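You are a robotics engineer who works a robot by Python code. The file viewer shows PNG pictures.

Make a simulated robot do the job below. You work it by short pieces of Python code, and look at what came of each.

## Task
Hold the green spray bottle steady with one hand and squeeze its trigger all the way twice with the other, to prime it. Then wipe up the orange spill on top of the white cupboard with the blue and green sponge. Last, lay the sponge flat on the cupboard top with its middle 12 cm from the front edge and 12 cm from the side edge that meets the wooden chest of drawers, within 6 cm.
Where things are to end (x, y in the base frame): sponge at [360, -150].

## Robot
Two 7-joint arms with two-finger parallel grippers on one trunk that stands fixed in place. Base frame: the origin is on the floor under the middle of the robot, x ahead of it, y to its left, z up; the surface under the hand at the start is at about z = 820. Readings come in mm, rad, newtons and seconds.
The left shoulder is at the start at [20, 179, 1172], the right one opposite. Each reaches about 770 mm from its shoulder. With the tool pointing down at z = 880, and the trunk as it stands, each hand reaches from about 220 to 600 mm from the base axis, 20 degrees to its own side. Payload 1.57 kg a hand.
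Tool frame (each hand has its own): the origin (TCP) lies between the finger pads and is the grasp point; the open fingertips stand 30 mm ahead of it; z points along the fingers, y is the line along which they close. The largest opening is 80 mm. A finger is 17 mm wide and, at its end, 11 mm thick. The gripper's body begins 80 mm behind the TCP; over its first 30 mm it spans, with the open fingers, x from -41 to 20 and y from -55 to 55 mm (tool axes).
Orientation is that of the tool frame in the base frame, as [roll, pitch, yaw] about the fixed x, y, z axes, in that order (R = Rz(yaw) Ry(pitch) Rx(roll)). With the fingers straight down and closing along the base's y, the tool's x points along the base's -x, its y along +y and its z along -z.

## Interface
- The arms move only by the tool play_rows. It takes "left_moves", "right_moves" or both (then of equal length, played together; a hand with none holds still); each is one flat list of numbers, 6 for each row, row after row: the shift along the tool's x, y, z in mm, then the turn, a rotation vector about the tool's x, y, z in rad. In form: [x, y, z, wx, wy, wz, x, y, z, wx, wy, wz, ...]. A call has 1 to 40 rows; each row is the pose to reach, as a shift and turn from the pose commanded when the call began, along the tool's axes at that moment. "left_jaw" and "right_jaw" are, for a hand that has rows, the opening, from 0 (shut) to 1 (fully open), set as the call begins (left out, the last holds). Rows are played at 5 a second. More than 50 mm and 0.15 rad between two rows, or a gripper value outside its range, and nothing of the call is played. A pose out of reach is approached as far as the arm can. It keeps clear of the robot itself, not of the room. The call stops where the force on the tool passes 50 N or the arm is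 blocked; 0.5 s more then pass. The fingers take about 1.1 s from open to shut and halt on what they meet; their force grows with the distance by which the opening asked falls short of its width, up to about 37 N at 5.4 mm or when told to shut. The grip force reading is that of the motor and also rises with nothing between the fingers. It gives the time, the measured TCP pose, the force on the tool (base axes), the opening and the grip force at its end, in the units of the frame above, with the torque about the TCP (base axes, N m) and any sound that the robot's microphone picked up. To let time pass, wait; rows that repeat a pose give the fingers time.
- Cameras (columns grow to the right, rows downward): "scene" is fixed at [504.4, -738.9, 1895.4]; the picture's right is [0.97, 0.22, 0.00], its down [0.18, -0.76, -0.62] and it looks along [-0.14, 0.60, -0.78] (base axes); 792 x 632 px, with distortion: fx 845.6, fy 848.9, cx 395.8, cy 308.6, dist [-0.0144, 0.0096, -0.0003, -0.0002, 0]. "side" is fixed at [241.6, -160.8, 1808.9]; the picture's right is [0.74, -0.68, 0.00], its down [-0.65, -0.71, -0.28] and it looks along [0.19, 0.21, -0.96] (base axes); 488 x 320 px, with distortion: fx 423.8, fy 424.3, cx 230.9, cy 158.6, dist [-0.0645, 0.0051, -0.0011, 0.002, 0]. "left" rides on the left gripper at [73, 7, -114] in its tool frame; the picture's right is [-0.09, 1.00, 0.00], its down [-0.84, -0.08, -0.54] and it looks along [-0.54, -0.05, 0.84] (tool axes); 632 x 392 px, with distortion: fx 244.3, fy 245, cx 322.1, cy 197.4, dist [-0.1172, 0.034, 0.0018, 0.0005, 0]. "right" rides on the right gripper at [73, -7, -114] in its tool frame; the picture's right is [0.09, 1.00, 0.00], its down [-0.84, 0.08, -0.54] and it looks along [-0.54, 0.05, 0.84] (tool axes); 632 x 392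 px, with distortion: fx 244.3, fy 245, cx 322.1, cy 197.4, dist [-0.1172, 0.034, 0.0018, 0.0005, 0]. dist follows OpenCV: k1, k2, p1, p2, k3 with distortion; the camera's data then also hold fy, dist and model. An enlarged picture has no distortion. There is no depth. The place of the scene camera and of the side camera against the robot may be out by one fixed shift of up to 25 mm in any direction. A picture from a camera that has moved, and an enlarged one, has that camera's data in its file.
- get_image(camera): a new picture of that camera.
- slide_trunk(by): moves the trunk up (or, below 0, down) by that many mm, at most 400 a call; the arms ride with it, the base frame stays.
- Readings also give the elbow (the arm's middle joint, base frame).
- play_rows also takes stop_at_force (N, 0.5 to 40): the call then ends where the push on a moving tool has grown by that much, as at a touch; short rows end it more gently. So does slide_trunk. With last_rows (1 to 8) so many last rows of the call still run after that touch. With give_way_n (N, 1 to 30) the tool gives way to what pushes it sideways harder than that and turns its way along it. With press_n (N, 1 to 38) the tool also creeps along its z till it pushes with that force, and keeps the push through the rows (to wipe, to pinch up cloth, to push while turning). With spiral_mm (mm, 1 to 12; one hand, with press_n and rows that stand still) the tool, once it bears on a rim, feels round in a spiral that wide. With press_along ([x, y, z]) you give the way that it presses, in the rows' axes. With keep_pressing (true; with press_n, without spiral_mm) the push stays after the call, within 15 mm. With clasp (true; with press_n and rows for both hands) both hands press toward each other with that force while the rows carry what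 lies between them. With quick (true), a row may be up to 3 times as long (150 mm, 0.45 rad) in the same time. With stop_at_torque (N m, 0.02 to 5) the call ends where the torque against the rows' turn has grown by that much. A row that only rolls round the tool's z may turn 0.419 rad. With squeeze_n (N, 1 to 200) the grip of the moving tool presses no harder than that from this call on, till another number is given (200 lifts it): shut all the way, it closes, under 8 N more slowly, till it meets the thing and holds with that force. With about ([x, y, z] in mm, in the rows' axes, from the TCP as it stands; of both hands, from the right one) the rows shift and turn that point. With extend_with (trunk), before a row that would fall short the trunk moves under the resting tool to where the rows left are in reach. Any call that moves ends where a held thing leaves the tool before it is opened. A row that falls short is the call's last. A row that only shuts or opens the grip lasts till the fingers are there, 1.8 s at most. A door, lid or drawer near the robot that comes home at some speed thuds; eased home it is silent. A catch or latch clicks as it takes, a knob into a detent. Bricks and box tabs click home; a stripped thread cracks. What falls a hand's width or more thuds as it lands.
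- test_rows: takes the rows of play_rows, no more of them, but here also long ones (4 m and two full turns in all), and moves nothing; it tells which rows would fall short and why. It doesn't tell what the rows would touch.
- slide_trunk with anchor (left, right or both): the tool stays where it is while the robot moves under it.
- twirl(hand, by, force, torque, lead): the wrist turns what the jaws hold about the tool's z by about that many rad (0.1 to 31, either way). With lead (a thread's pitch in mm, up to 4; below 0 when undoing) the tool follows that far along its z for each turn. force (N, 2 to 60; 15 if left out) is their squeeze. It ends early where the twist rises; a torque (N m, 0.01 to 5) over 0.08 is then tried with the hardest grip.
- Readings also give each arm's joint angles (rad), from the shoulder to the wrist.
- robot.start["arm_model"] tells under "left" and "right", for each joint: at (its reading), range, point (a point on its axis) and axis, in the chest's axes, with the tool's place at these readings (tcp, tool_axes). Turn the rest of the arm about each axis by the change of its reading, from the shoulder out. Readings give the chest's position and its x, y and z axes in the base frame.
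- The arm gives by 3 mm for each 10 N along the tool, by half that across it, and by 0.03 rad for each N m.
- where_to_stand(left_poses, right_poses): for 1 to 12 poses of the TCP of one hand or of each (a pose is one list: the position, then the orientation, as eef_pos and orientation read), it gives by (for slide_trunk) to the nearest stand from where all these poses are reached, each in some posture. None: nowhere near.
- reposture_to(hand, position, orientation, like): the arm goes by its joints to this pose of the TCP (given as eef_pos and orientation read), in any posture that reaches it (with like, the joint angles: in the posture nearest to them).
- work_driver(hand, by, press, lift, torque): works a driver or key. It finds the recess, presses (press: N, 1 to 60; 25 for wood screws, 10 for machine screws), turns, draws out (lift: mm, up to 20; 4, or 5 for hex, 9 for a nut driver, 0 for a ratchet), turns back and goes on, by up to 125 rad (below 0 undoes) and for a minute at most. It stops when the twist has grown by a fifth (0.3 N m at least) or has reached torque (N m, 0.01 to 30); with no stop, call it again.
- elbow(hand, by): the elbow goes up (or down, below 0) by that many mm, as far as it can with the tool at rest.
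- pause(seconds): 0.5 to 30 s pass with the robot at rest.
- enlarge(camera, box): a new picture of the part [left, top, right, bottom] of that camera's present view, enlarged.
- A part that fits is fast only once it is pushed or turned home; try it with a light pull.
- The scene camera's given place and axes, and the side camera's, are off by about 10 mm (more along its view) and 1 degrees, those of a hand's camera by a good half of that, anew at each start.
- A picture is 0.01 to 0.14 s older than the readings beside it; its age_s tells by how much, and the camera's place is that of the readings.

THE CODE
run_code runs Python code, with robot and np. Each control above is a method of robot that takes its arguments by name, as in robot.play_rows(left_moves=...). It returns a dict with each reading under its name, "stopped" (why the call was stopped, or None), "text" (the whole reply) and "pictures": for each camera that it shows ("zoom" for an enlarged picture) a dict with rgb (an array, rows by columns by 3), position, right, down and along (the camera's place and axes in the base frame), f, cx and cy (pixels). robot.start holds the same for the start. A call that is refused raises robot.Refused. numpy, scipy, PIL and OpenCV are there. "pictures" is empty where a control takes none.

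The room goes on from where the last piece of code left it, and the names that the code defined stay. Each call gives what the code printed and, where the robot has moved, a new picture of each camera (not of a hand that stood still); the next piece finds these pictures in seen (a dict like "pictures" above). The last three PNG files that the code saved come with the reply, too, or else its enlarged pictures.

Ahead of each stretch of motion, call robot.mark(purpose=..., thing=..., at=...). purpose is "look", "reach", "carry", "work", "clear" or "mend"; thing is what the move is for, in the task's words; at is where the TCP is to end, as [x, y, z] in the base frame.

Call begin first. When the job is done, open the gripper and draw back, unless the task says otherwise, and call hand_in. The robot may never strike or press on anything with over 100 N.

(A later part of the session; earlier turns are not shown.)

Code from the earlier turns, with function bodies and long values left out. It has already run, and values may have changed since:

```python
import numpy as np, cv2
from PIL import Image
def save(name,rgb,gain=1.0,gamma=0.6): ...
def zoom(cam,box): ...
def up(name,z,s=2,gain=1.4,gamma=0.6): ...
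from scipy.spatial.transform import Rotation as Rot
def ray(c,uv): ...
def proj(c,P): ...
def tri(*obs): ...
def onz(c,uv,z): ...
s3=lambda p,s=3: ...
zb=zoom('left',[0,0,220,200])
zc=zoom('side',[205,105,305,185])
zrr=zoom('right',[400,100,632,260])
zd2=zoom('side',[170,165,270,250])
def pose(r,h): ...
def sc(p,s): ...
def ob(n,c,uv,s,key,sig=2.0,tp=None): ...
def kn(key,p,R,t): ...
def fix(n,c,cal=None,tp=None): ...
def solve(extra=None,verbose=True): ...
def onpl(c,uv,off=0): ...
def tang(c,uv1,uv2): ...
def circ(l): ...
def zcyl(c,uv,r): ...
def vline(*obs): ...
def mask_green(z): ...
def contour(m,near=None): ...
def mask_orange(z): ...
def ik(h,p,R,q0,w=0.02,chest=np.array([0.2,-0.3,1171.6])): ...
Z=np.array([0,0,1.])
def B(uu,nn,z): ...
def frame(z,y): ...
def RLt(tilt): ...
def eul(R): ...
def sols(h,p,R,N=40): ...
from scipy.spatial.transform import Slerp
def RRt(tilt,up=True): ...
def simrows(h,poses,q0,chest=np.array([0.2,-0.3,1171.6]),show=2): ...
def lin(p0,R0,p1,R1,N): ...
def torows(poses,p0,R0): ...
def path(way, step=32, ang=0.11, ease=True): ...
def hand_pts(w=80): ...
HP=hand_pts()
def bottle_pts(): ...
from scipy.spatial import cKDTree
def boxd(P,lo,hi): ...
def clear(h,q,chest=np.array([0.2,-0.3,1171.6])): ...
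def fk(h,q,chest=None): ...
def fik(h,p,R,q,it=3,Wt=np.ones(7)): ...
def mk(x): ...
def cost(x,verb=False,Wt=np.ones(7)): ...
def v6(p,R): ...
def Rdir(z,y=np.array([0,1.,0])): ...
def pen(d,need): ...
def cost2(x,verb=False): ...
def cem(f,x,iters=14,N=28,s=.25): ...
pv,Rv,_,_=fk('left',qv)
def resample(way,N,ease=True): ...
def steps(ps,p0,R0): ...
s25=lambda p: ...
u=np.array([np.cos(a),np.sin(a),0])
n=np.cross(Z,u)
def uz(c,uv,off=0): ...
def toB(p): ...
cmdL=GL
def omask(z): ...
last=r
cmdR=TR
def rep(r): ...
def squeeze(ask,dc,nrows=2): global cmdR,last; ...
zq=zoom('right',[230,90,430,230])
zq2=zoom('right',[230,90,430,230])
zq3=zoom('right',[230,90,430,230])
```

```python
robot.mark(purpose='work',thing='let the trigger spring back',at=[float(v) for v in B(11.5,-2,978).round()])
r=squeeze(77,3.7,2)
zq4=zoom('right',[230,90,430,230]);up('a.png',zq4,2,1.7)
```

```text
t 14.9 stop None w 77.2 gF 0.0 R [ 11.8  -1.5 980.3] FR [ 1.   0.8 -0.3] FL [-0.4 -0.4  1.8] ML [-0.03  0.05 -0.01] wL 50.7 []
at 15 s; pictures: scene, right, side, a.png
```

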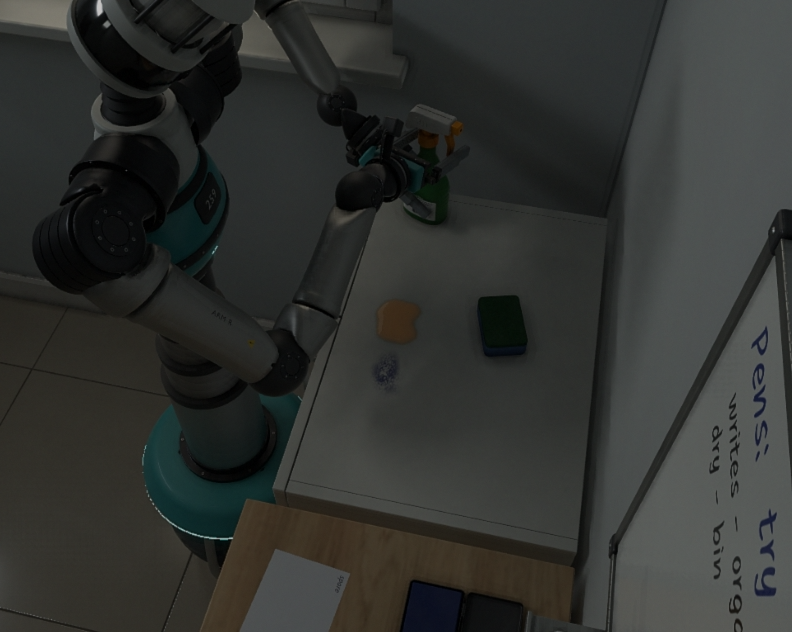

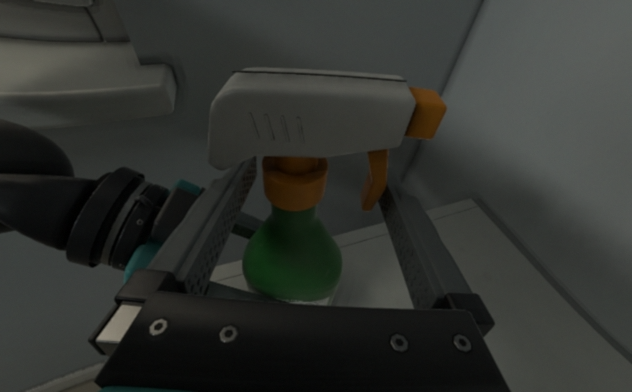

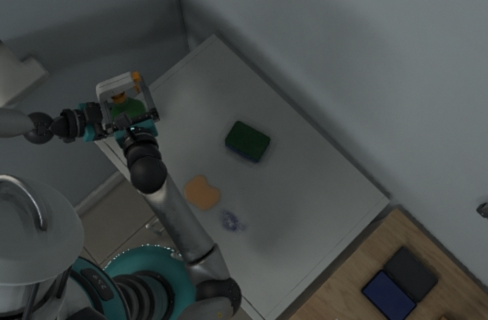

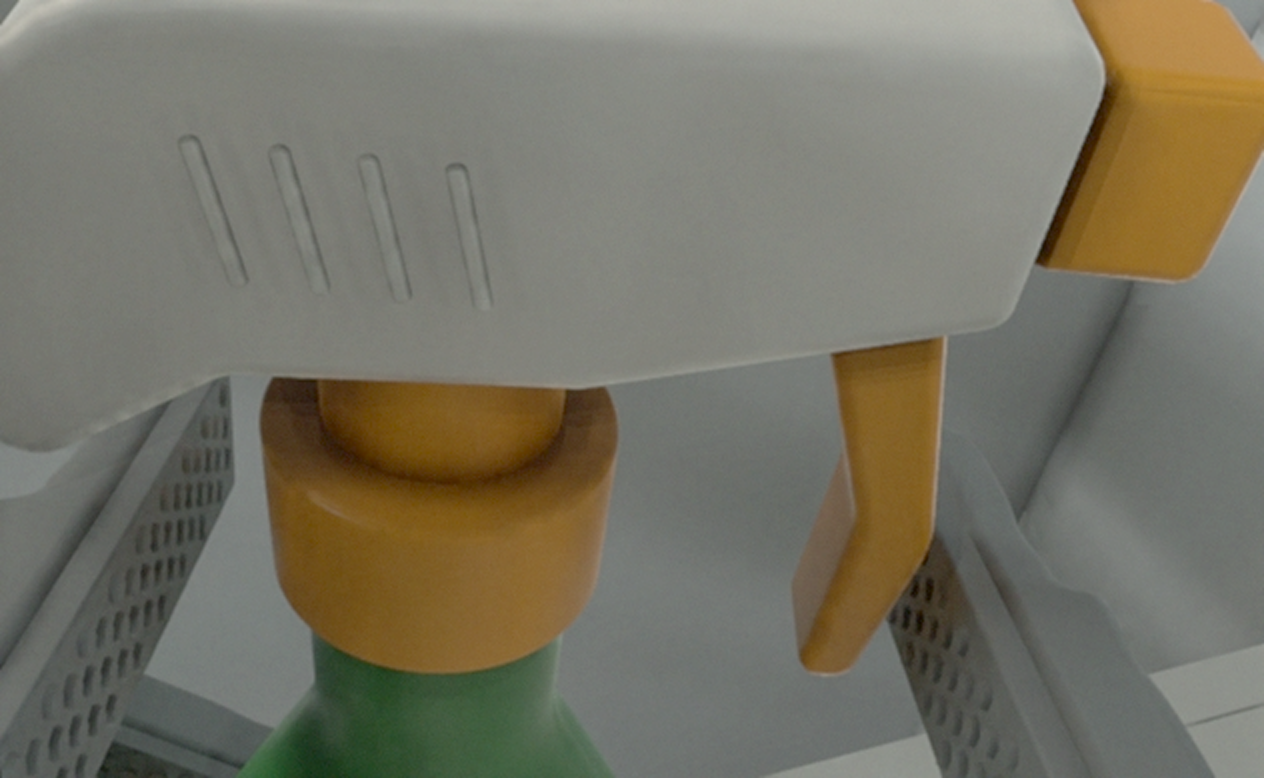

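```python
c=fix('right',zq4);print('trigger at rest?',[uz(c,sc(p,2),-6) for p in [(825,674),(935,548)]],'was (40.6,972.9),(45.7,993.1)')
robot.mark(purpose='work',thing='squeeze the trigger, second time',at=[float(v) for v in B(8,-2,978).round()])
r=squeeze(43,-3.7,3)
zq5=zoom('right',[230,90,430,230]);up('a.png',zq5,2,1.7)
```

```text
trigger at rest? [(40.2, 973.8), (45.8, 993.1)] was (40.6,972.9),(45.7,993.1)
t 16.1 stop None w 50.0 gF 36.7 R [  7.6  -2.3 979.5] FR [0.5 0.2 0.4] FL [-1.6  0.3  3.7] ML [-0.1  -0.09 -0.2 ] wL 50.6 ['heard: click']
at 16 s; pictures: scene, right, side, a.png
```

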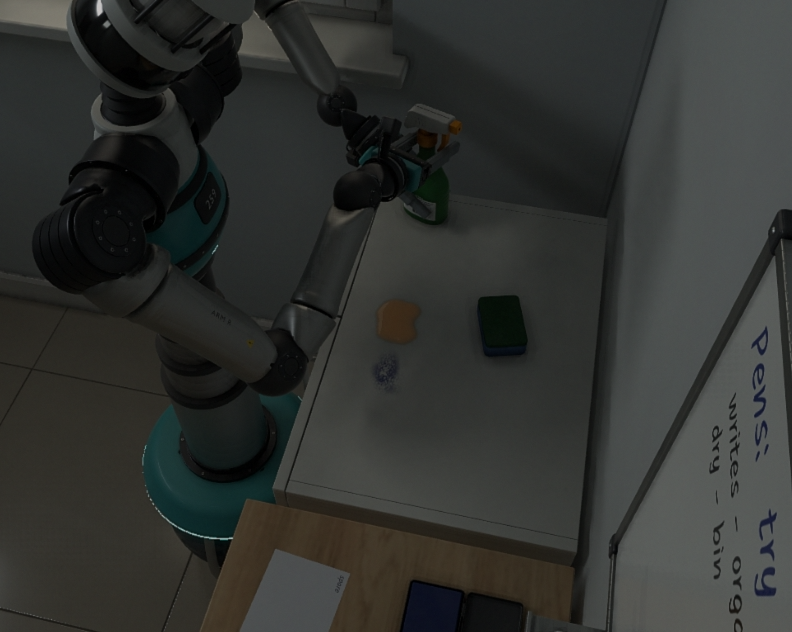

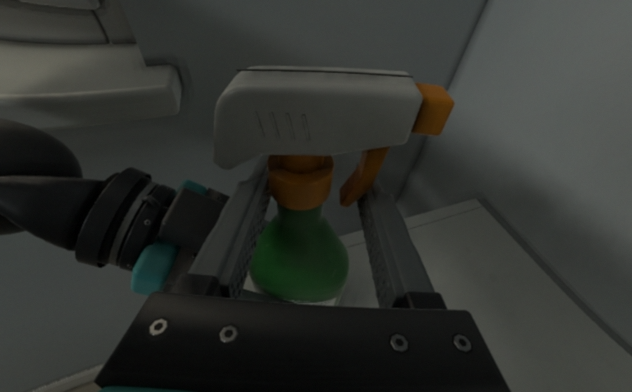

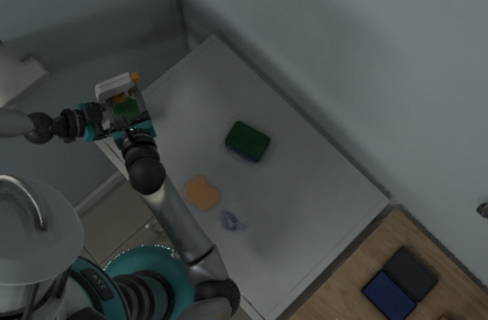

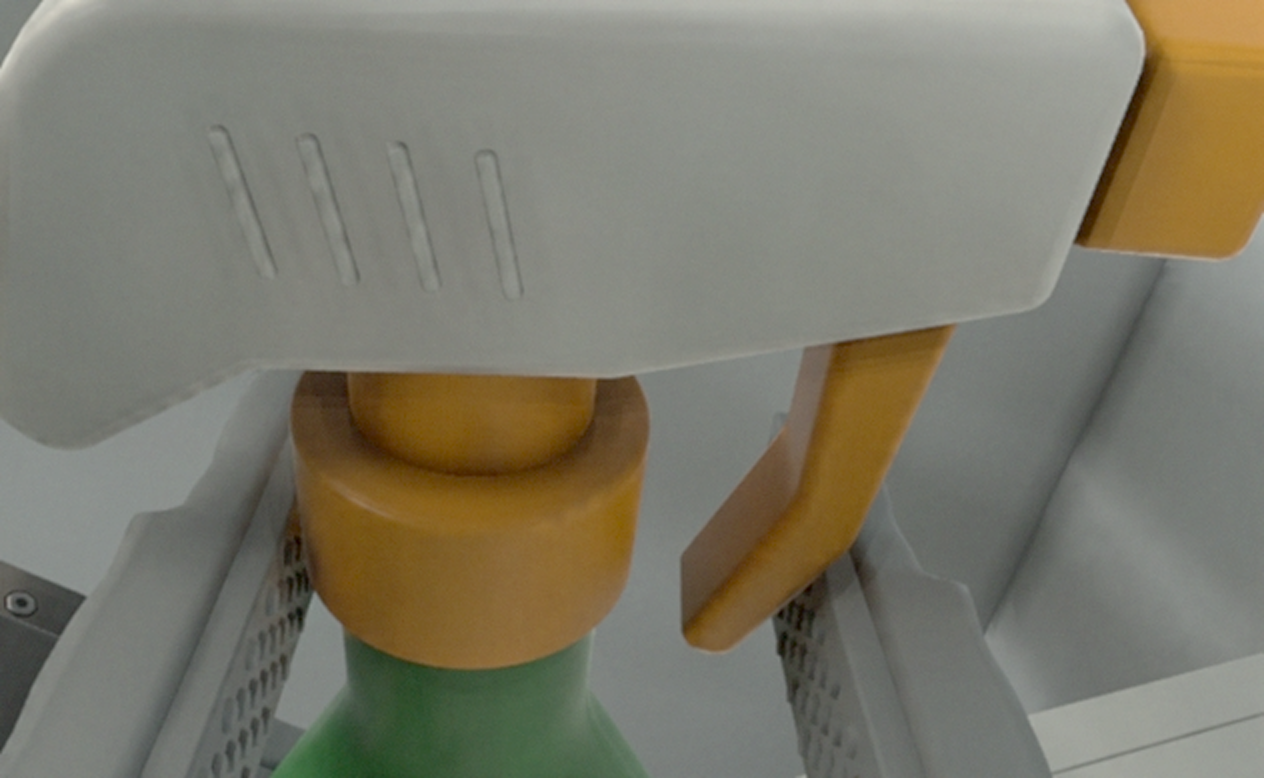

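```python
p0,R0=cmdR;zt=R0[:,2]
ps=[(p0+u*3,R0),(p0+u*5.5,R0),(p0+u*6-zt*4,R0),(p0+u*6-zt*20,R0),(p0+u*6-zt*45,R0),(p0+u*6-zt*72,R0)]
robot.mark(purpose='clear',thing='trigger of the spray bottle',at=[float(v) for v in ps[-1][0].round()])
r=robot.play_rows(right_moves=torows(ps,*cmdR),right_jaw=1);cmdR=ps[-1];last=r;rep(r)
zr6=zoom('right',[240,48,400,170]);up('a.png',zr6,2,1.7)
# plan next: right to above the sponge, left lets go and rises clear
for h in (846,848,850):
    for nme,z,near in (('side',zc,(215,140)),('left',zb,(300,305)),('right',zrr,(100,135))):
        c=fix(nme,z);ct=contour(mask_green(z),near);P=np.array([onz(c,p,h)[:2] for p in ct],np.float32)
        rr=cv2.minAreaRect(P);print(h,nme,np.round(rr[0],1),np.round(rr[1],1),round(rr[2],1))
def Rdown(deg): a=np.radians(deg);return frame(-Z,np.array([np.cos(a),np.sin(a),0]))
SPG=np.array([494.8,66.2,0]);preS=(SPG+Z*915,Rdown(16.8))
N=17
psR=resample([cmdR,(cmdR[0]-zt*30+u*25,Slerp([0,1],Rot.from_matrix([R0,preS[1]]))(0.12).as_matrix()),preS],N)
endL=(np.array([335,283,1133.]),Slerp([0,1],Rot.from_matrix([RLt(16),Rv]))(.45).as_matrix())
psL=[cmdL]*2+resample([cmdL,(B(-32,0,912),RLt(30)),(B(-46,0,1040),RLt(16)),endL],N-2)
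print(steps(psL,*cmdL),steps(psR,*cmdR))
q=np.array(r['left_joint angles']);q2=np.array(r['right_joint angles'])
for (p,R),(p2,R2) in zip(psL,psR):
    q,e=fik('left',p,R,q,4);q2,e2=fik('right',p2,R2,q2,4);d=clear('left',q);d2=clear('right',q2)
    hh=cKDTree(p+HP@R.T).query(p2+HP@R2.T)[0].min()
    print(p.round(),fk('left',q)[2][3].round(),{k:round(v) for k,v in d.items()},'hands',round(hh),p2.round(),{k:round(d2[k]) for k in('bottle','cup','back')})
mvL=torows(psL,*cmdL);mvR=torows(psR,*cmdR)
print(robot.test_rows(left_moves=mvL,right_moves=mvR)['text'])
```

```text
t 17.8 stop None w 80.0 gF 0.0 R [ 13.5 -72.6 997.1] FR [0.2 0.7 0.3] FL [ 1.4 -0.1  3.3] ML [-0.    0.06 -0.04] wL 50.6 []
846 side [495.6  66.7] [65.4 94.3] 16.7
846 left [494.9  64.9] [64.  97.9] 16.3
846 right [497.4  67.1] [66.2 95.5] 17.0
848 side [495.   66.2] [65.3 94.1] 16.7
848 left [494.3  66.6] [63.5 97.2] 16.3
848 right [496.7  66. ] [65.7 94.9] 16.9
850 side [494.5  65.8] [65.1 94. ] 16.7
850 left [493.6  68.2] [63.1 96.6] 16.3
850 right [496.  65.] [65.3 94.3] 16.9
(np.float64(23.37523959160976), 0.051421769503132916) (np.float64(20.684202751175143), 0.09401382432587606)
[325. 296. 868.] [ -23.  467. 1147.] {'bottle': 12, 'wall': -12, 'sill': 23, 'cup': 25, 'back': 282} hands 45 [ 320.  216. 1000.] {'bottle': 35, 'cup': 84, 'back': 275}
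[325. 296. 868.] [ -23.  467. 1147.] {'bottle': 12, 'wall': -12, 'sill': 23, 'cup': 25, 'back': 282} hands 53 [ 325.  199. 1004.] {'bottle': 46, 'cup': 102, 'back': 271}
[320. 298. 875.] [ -35.  465. 1149.] {'bottle': 12, 'wall': -10, 'sill': 24, 'cup': 32, 'back': 287} hands 65 [ 333.  184. 1005.] {'bottle': 59, 'cup': 125, 'back': 263}
[310. 302. 889.] [ -56.  461. 1156.] {'bottle': 12, 'wall': -6, 'sill': 29, 'cup': 46, 'back': 297} hands 84 [ 341.  170. 1005.] {'bottle': 72, 'cup': 146, 'back': 255}
[300. 306. 908.] [ -73.  456. 1169.] {'bottle': 12, 'wall': -1, 'sill': 35, 'cup': 65, 'back': 307} hands 92 [ 350.  157. 1004.] {'bottle': 86, 'cup': 154, 'back': 247}
[296. 308. 928.] [ -93.  449. 1170.] {'bottle': 13, 'wall': 6, 'sill': 39, 'cup': 85, 'back': 311} hands 94 [ 360.  144. 1002.] {'bottle': 100, 'cup': 150, 'back': 238}
[293. 309. 949.] [-114.  439. 1167.] {'bottle': 19, 'wall': 16, 'sill': 41, 'cup': 103, 'back': 314} hands 95 [370. 132. 999.] {'bottle': 115, 'cup': 145, 'back': 228}
[290. 310. 972.] [-131.  429. 1164.] {'bottle': 26, 'wall': 26, 'sill': 45, 'cup': 118, 'back': 316} hands 108 [381. 120. 995.] {'bottle': 127, 'cup': 140, 'back': 217}
[288. 311. 994.] [-146.  420. 1161.] {'bottle': 25, 'wall': 35, 'sill': 55, 'cup': 134, 'back': 318} hands 130 [393. 109. 990.] {'bottle': 140, 'cup': 134, 'back': 205}
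[ 287.  312. 1016.] [-157.  411. 1157.] {'bottle': 27, 'wall': 44, 'sill': 55, 'cup': 149, 'back': 319} hands 155 [405.  99. 984.] {'bottle': 151, 'cup': 127, 'back': 193}
[ 286.  312. 1037.] [-165.  405. 1152.] {'bottle': 27, 'wall': 50, 'sill': 56, 'cup': 163, 'back': 320} hands 161 [417.  90. 977.] {'bottle': 145, 'cup': 120, 'back': 180}
[ 288.  311. 1056.] [-164.  406. 1158.] {'bottle': 27, 'wall': 49, 'sill': 56, 'cup': 181, 'back': 317} hands 155 [431.  82. 968.] {'bottle': 139, 'cup': 112, 'back': 164}
[ 295.  307. 1075.] [-156.  413. 1168.] {'bottle': 30, 'wall': 42, 'sill': 65, 'cup': 197, 'back': 309} hands 151 [445.  76. 958.] {'bottle': 134, 'cup': 102, 'back': 147}
[ 305.  301. 1094.] [-143.  422. 1179.] {'bottle': 43, 'wall': 33, 'sill': 80, 'cup': 212, 'back': 298} hands 150 [460.  71. 946.] {'bottle': 130, 'cup': 92, 'back': 130}
[ 318.  293. 1112.] [-126.  432. 1191.] {'bottle': 58, 'wall': 23, 'sill': 97, 'cup': 228, 'back': 284} hands 146 [475.  68. 933.] {'bottle': 128, 'cup': 80, 'back': 113}
[ 329.  286. 1126.] [-111.  439. 1200.] {'bottle': 70, 'wall': 16, 'sill': 112, 'cup': 242, 'back': 272} hands 146 [488.  66. 921.] {'bottle': 129, 'cup': 70, 'back': 99}
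[ 335.  283. 1133.] [-102.  443. 1204.] {'bottle': 76, 'wall': 12, 'sill': 119, 'cup': 249, 'back': 265} hands 147 [495.  66. 915.] {'bottle': 129, 'cup': 64, 'back': 92}
every row is in reach
at 18 s; pictures: scene, right, side, a.png
```

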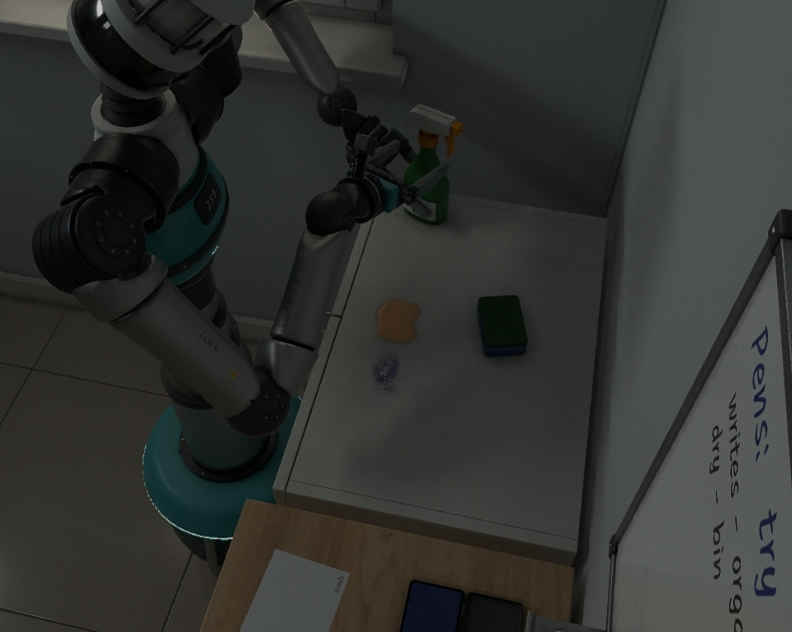

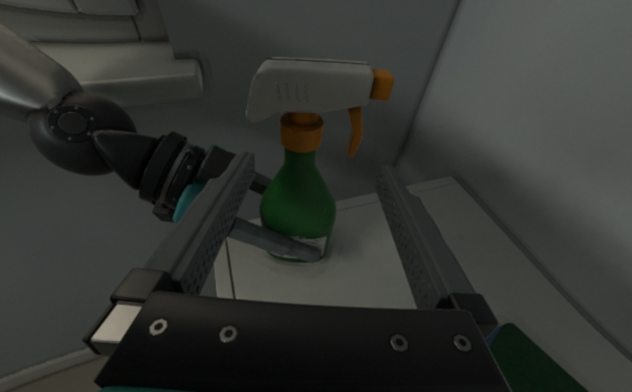

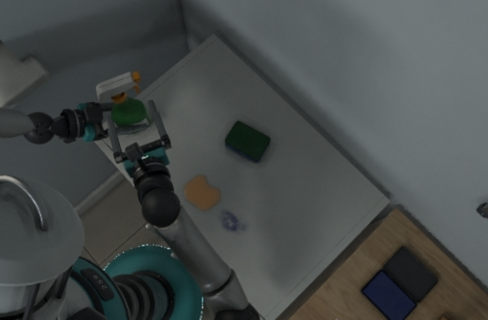

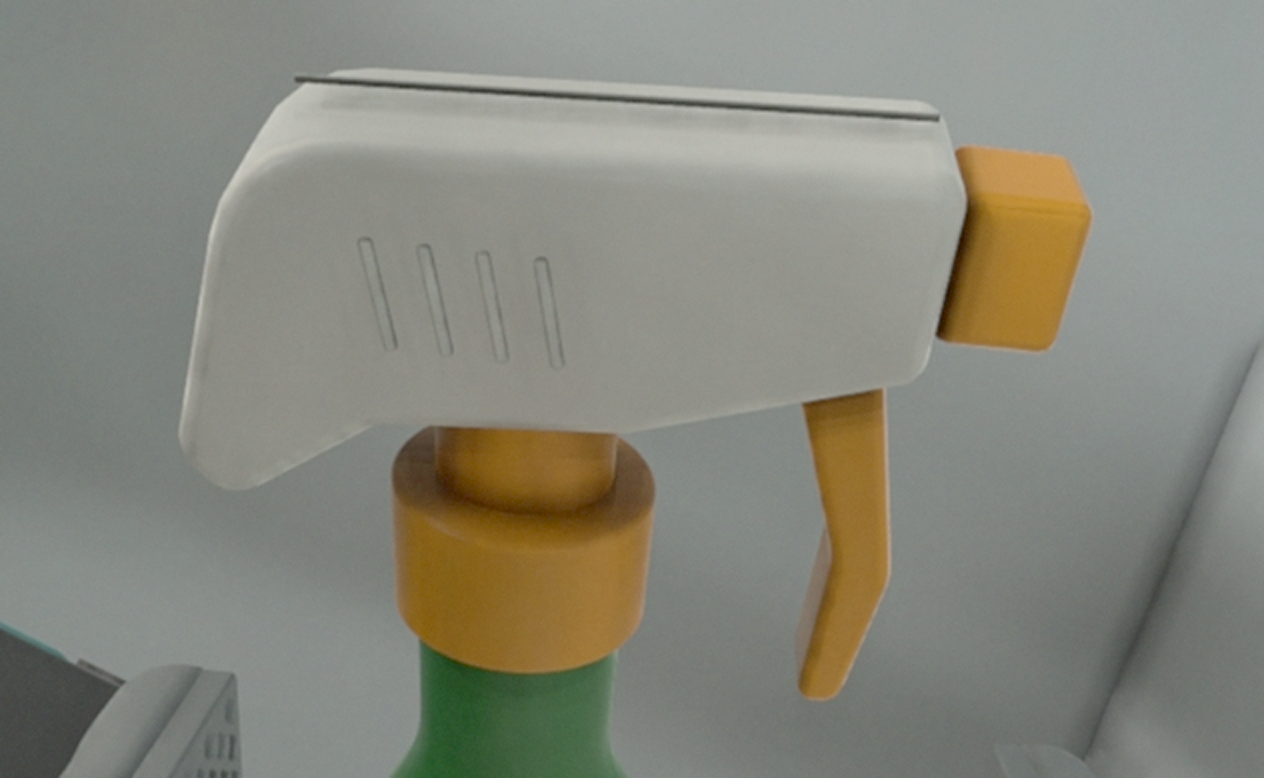

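```python
N=18
psR=resample([cmdR,(cmdR[0]-zt*30+u*25,Slerp([0,1],Rot.from_matrix([R0,preS[1]]))(0.12).as_matrix()),preS],N)
psL=[cmdL]*3+resample([cmdL,(B(-32,0,912),RLt(30)),(B(-46,0,1040),RLt(16)),endL],N-3)
robot.mark(purpose='reach',thing='blue and green sponge (left hand lets go of the bottle)',at=[495,66,861])
r=robot.play_rows(left_moves=torows(psL,*cmdL),right_moves=torows(psR,*cmdR),left_jaw=1,right_jaw=1);last=r
cmdL=psL[-1];cmdR=psR[-1];print(r['text'])
zr7=zoom('right',[200,40,440,230]);up('a.png',zr7,2,1.5)
```

```text
clock: 21.8
left_eef_pos: [335.3, 280.8, 1132.5]
left_orientation: [2.637, 1.231, 2.091]
left_contact_force: [0.2, 0.1, -0.1]
left_moment: [0.0, -0.01, 0.0]
left_width: 79.7
left_gripper_force: 0.1
left_joint angles: [1.436, 2.098, -1.393, 2.438, 2.192, -0.335, -0.728]
left_elbow: [-97.4, 443.9, 1196.6]
right_eef_pos: [493.6, 66.2, 914.5]
right_orientation: [-3.139, -0.002, 1.865]
right_contact_force: [-0.6, 0.4, -0.1]
right_moment: [-0.06, 0.02, 0.0]
right_width: 80.0
right_gripper_force: 0.1
right_joint angles: [1.429, -0.084, -1.475, 0.817, -1.742, 1.553, -0.969]
right_elbow: [303.3, -126.7, 1135.2]
left joints allow a turn about the tool's z of: [2.618, -4.363]
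right joints allow a turn about the tool's z of: [4.014, -1.92]
trunk travel left (down, up): [-225.0, 345.0]
chest position: [0.1, -0.0, 1173.0]
chest axes: [[1.0, 0.0, 0.0], [0.0, 1.0, 0.0001], [0.0, -0.0001, 1.0]]
at 22 s; pictures: scene, right, left, side, a.png
```

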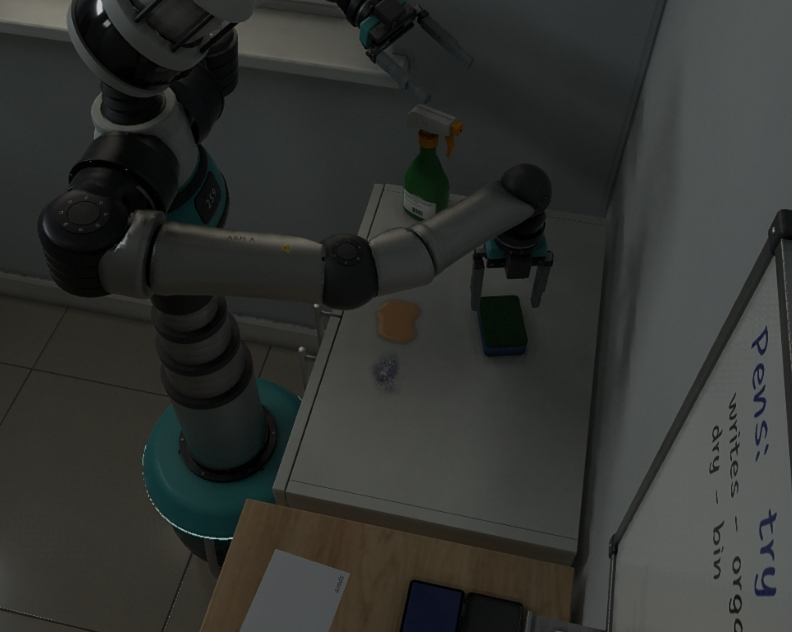

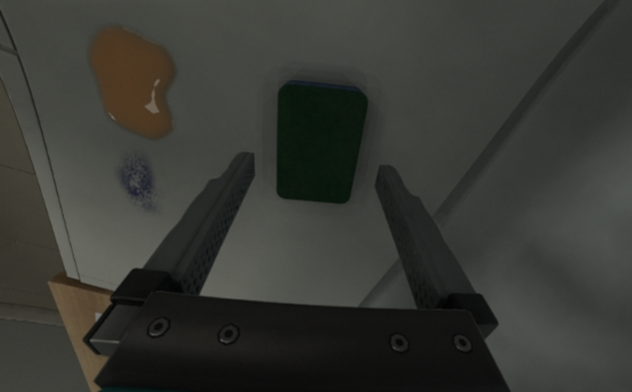

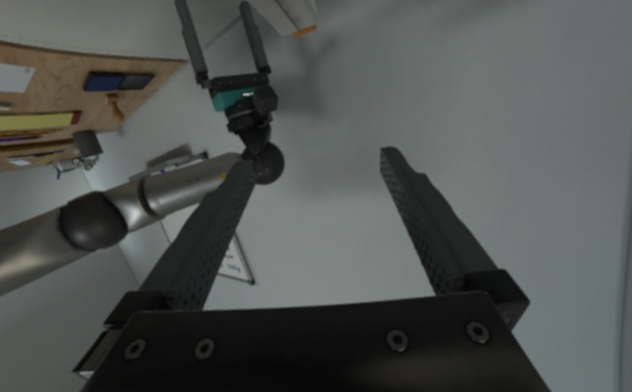

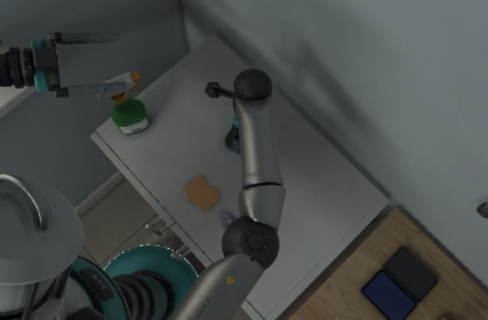

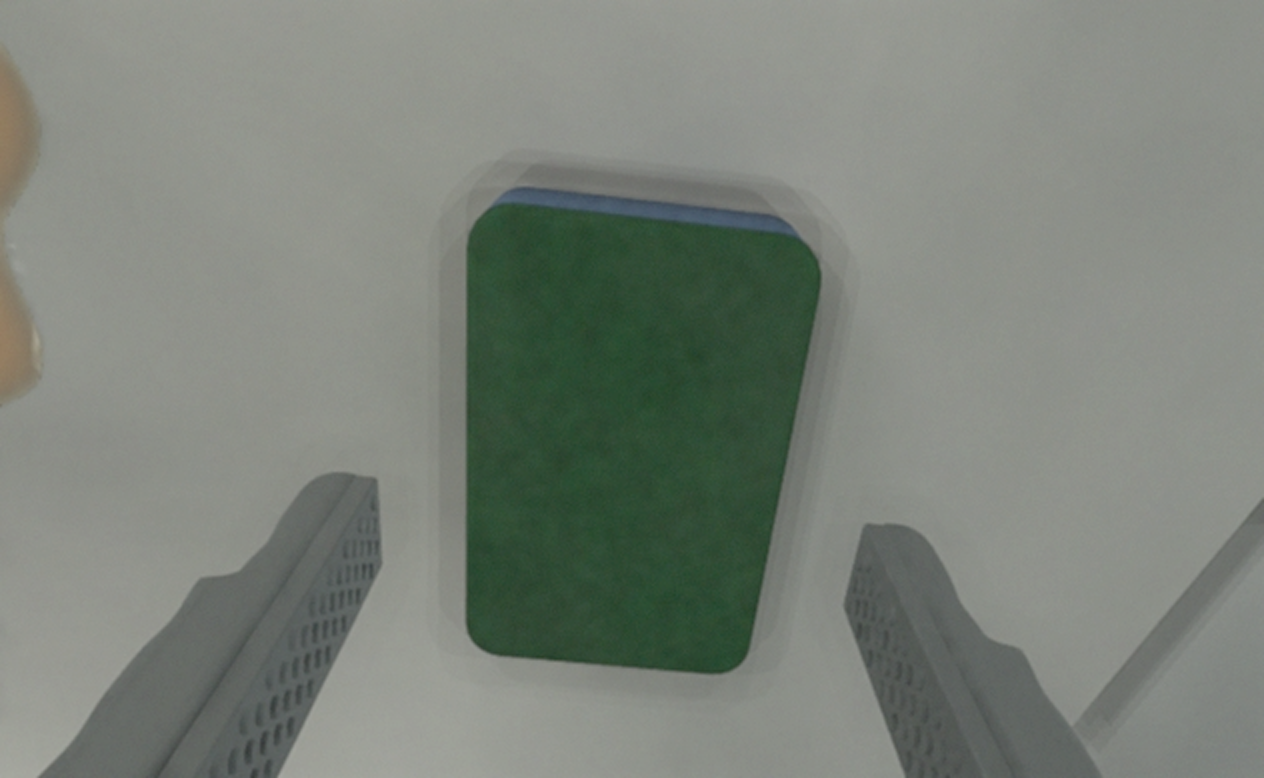

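```python
c=fix('right',zr7);ct=contour(mask_green(zr7),(320,220))
for h in (846,848,850):
    P=np.array([onz(c,p,h)[:2] for p in ct],np.float32);rr=cv2.minAreaRect(P);print(h,np.round(rr[0],1),np.round(rr[1],1),round(rr[2],1))
zr8=zoom('right',[60,10,220,220]);c=fix('right',zr8);SP2=np.array([onz(c,p,820.7)[:2] for p in contour(mask_orange(zr8))]);print('spill',SP2.min(0),SP2.max(0))
c=fix('side',zd2);SP=np.array([onz(c,p,820.7)[:2] for p in contour(mask_orange(zd2))]);print('spill side',SP.min(0),SP.max(0))
def ortho(c,rgb,x0=230,x1=470,y0=-110,y1=160,s=3,z=820.7,gain=1.5):
    ys_=np.arange(y1,y0,-1/s);xs_=np.arange(x1,x0,-1/s)
    X,Y=np.meshgrid(xs_,ys_,indexing='ij');P=np.stack([X.ravel(),Y.ravel(),np.full(X.size,z)],1)
    uv=proj(c,P).reshape(*X.shape,2).astype(np.float32)
    im=cv2.remap(rgb,uv[...,0],uv[...,1],cv2.INTER_CUBIC)
    im=(np.clip(im/255.*gain,0,1)**.6*255).astype(np.uint8).copy()
    return im,(lambda p:(int((y1-p[1])*s),int((x1-p[0])*s)))
zsp=zoom('scene',[340,260,460,400])
im,tp=ortho(fix('scene',zsp),zsp['rgb'])
for p in SP[::6]: cv2.circle(im,tp(p),1,(255,0,0),-1)
Image.fromarray(im).save('a.png')
```

```text
846 [495.8  62.2] [64.6 95.4] 16.7
848 [495.5  62.9] [63.9 94.3] 16.7
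850 [495.2  63.7] [63.2 93.3] 16.8
spill [300.2   6.4] [370.9  90. ]
spill side [296.6   8.5] [367.4  92.4]
at 22 s; pictures: a.png
```

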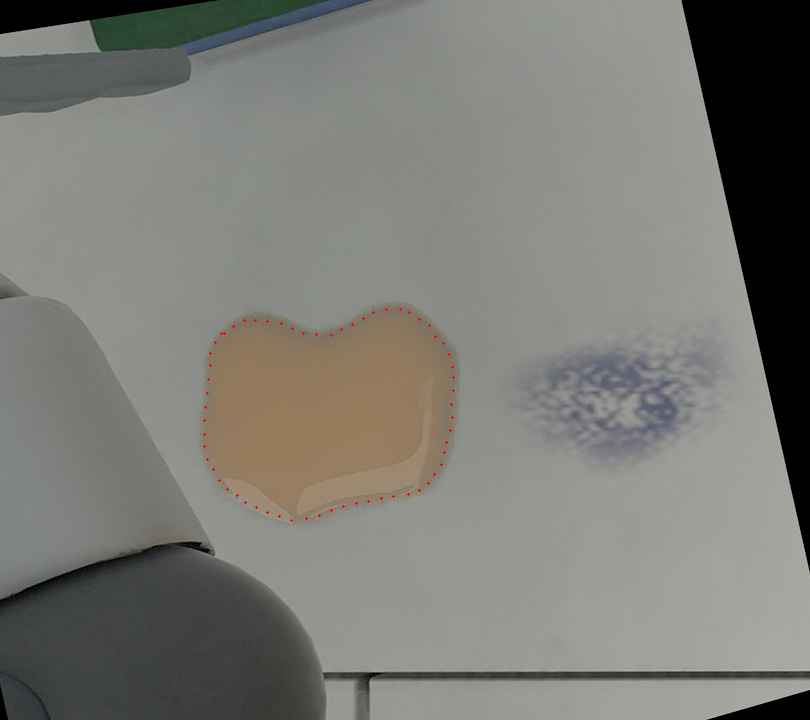

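```python
G=(np.array([496.2,64.0,860.5]),Rdown(16.7))
robot.mark(purpose='reach',thing='blue and green sponge',at=[496,64,860])
ps=resample([cmdR,G],4)
r=robot.play_rows(right_moves=torows(ps,*cmdR));cmdR=G;last=r
print(r['stopped'],r['right_eef_pos'],r['right_contact_force'])
if r['stopped'] is None and np.linalg.norm(r['right_contact_force'])<2:
    r=robot.play_rows(right_moves=[0]*6,right_jaw=0,squeeze_n=16);last=r
    print(r['text'])
zr9=zoom('right',[200,60,440,260]);up('a.png',zr9,2,1.5)
```

```text
None [494.8, 62.3, 860.3] [0.5, -0.9, -0.6]
clock: 26.5
left_eef_pos: [334.8, 280.9, 1132.3]
left_orientation: [2.636, 1.228, 2.091]
left_contact_force: [1.4, -0.5, -0.9]
left_mean force: [0.07, -0.09, 0.02]
left_moment: [0.0, -0.03, -0.01]
left_width: 79.7
left_gripper_force: 0.0
left_joint angles: [1.44, 2.1, -1.396, 2.438, 2.192, -0.333, -0.73]
left_elbow: [-97.4, 443.9, 1196.6]
right_eef_pos: [494.7, 62.0, 860.6]
right_orientation: [-3.14, 0.0, 1.864]
right_contact_force: [0.9, 0.1, 1.3]
right_mean force: [0.07, 0.1, 0.71]
right_moment: [-0.03, -0.01, -0.01]
right_width: 34.1
right_gripper_force: 9.7
right_joint angles: [1.337, -0.101, -1.52, 0.749, -1.78, 1.45, -1.007]
right_elbow: [300.2, -122.3, 1106.3]
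right joints allow a turn about the tool's z of: [4.014, -1.92]
trunk travel left (down, up): [-225.0, 345.0]
chest position: [0.0, 0.1, 1173.0]
chest axes: [[1.0, 0.0, 0.0001], [0.0, 1.0, 0.0], [-0.0001, 0.0, 1.0]]
at 27 s; pictures: scene, right, side, a.png
```

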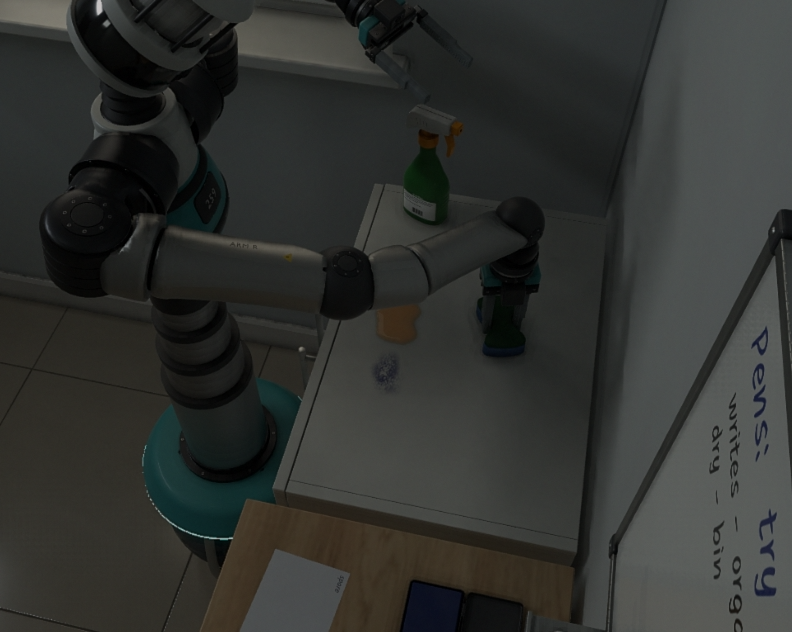

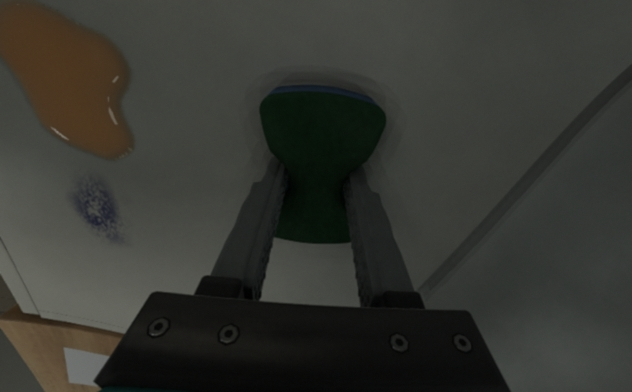

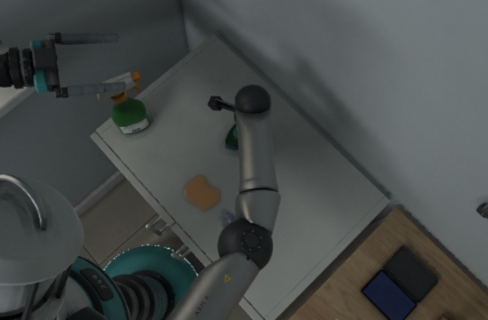

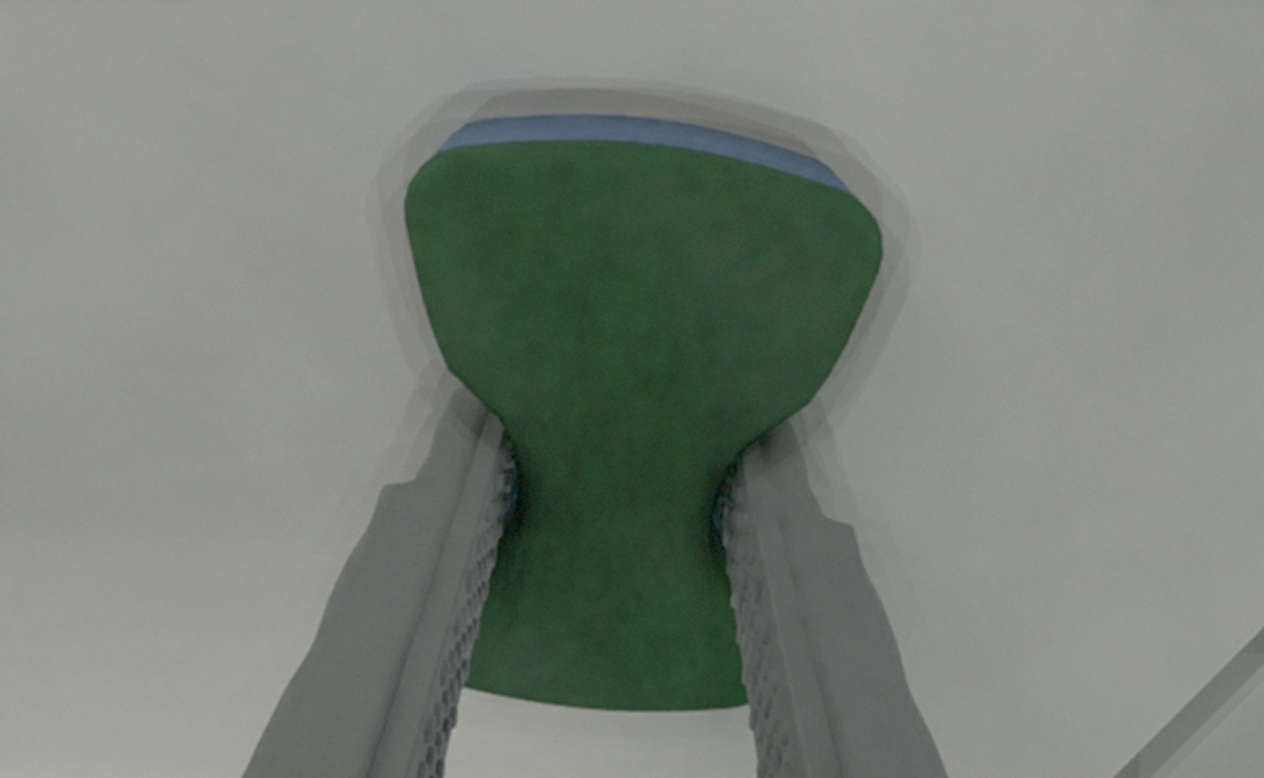

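```python
g=robot.get_image(camera='right');print(g['text'])
zr10=zoom('right',[200,60,440,260]);print(np.abs(zr10['rgb'].astype(float)-zr9['rgb']).mean())
zs9=zoom('scene',[455,280,555,365]);up('a.png',zs9,1.3,1.6)
```

```text
taken
0.8436974607616631
at 27 s; pictures: a.png
```

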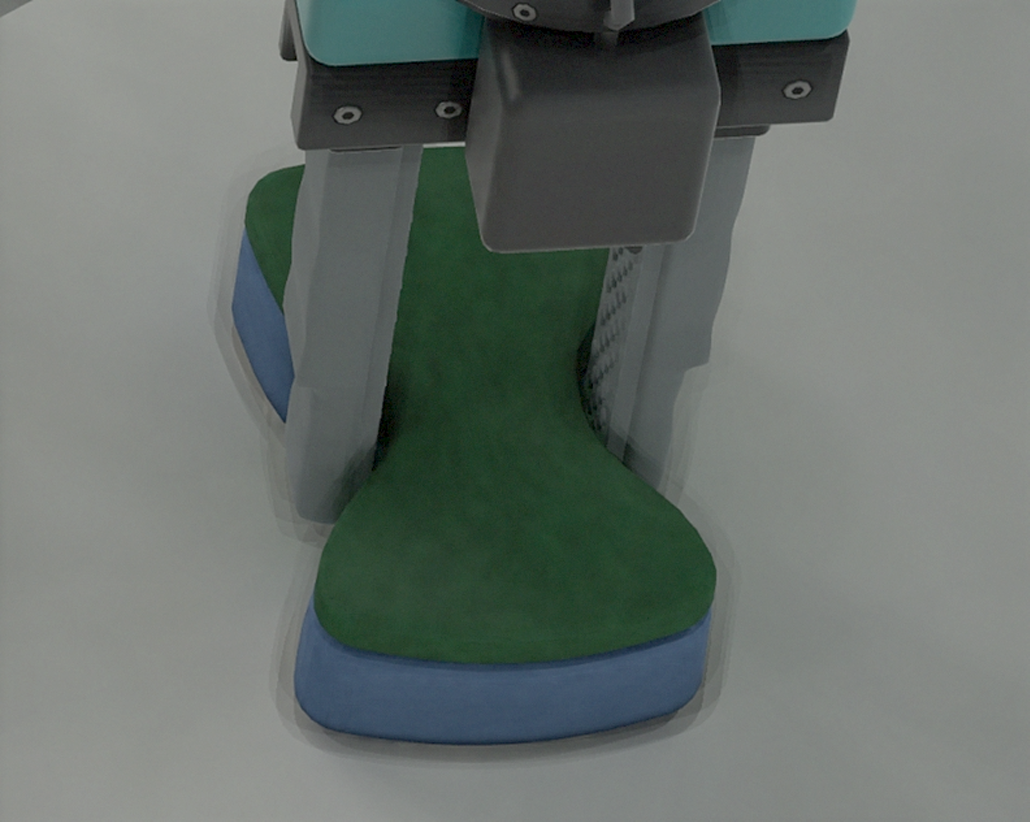

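```python
RW=Rdown(0)
W0=(np.array([413,53,860.5]),RW)
ps=resample([cmdR,(np.array([484,62,874.]),Rdown(14)),(np.array([426,54,874.]),Rdown(2)),W0],7)
robot.mark(purpose='carry',thing='blue and green sponge to the orange spill',at=[413,53,860])
r=robot.play_rows(right_moves=torows(ps,*cmdR));cmdR=W0;last=r
def rp(r): print('t',r['clock'],r['stopped'],r['right_eef_pos'],r['right_orientation'],'F',r['right_contact_force'],r.get('right_mean force'),'M',r['right_moment'],'w',r['right_width'],r['right_gripper_force'],[l for l in r['text'].split('\n') if 'heard' in l])
rp(r)
xs=[413,413,407,395,380,365,350,335,320,305,292,284,282,284,292,305,320,335,350,365,380,395,407,413]
yy=[53]*11+[52,50,48]+[47]*10
wp=[(np.array([x_,y_,860.5]),RW) for x_,y_ in zip(xs,yy)]
print(robot.test_rows(right_moves=torows(wp,*cmdR))['text'])
```

```text
t 28.9 None [410.9, 52.2, 860.1] [3.141, -0.002, 1.57] F [-1.1, 0.3, 0.2] None M [-0.01, 0.0, -0.01] w 47.8 5.2 []
every row is in reach
at 29 s; pictures: scene, right, side
```

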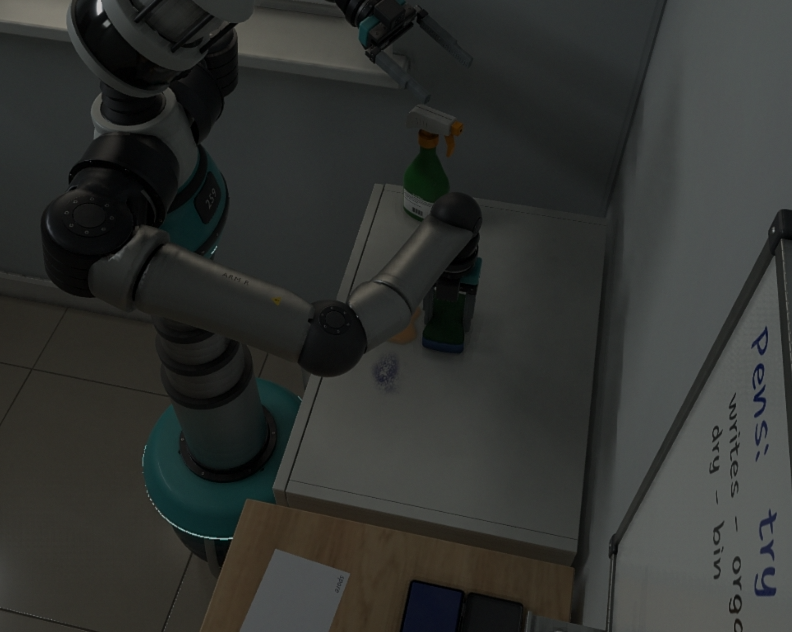

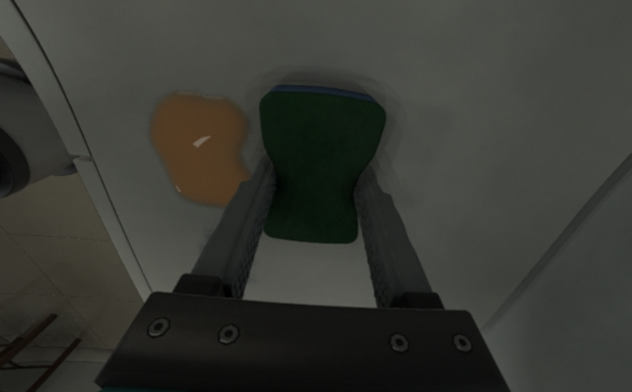

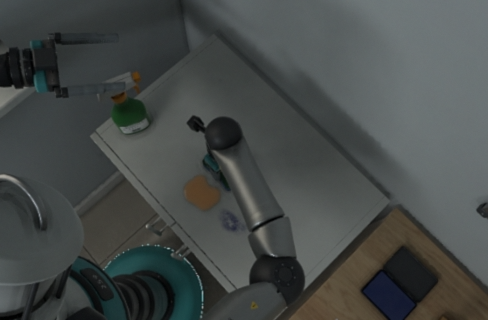

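```python
robot.mark(purpose='work',thing='wipe up the orange spill',at=[413,47,858])
r=robot.play_rows(right_moves=torows(wp,*cmdR),press_n=4);last=r
print(r['text'])
zr11=zoom('right',[100,50,400,260]);up('a.png',zr11,2,1.5)
zd11=zoom('side',[150,150,270,250]);up('b.png',zd11,2.5,1.3)
```

```text
clock: 34.1
left_eef_pos: [336.1, 281.4, 1133.2]
left_orientation: [2.636, 1.228, 2.091]
left_contact_force: [0.4, 0.3, 0.4]
left_moment: [-0.03, -0.02, 0.01]
left_width: 79.7
left_gripper_force: 0.0
left_joint angles: [1.438, 2.1, -1.396, 2.438, 2.192, -0.333, -0.73]
left_elbow: [-97.4, 443.9, 1196.6]
right_eef_pos: [409.2, 45.8, 859.8]
right_orientation: [-3.135, -0.002, 1.575]
right_contact_force: [-2.0, 0.0, 4.5]
right_moment: [-0.03, 0.05, 0.0]
right_width: 28.0
right_gripper_force: 13.5
right_joint angles: [1.293, 0.168, -1.55, 1.41, -1.831, 1.503, -0.325]
right_elbow: [302.8, -200.4, 1093.3]
right joints allow a turn about the tool's z of: [3.665, -2.618]
trunk travel left (down, up): [-225.0, 345.0]
chest position: [-0.3, 0.1, 1173.0]
chest axes: [[1.0, 0.0, 0.0003], [0.0, 1.0, 0.0], [-0.0003, 0.0, 1.0]]
at 34 s; pictures: scene, right, side, a.png, b.png
```

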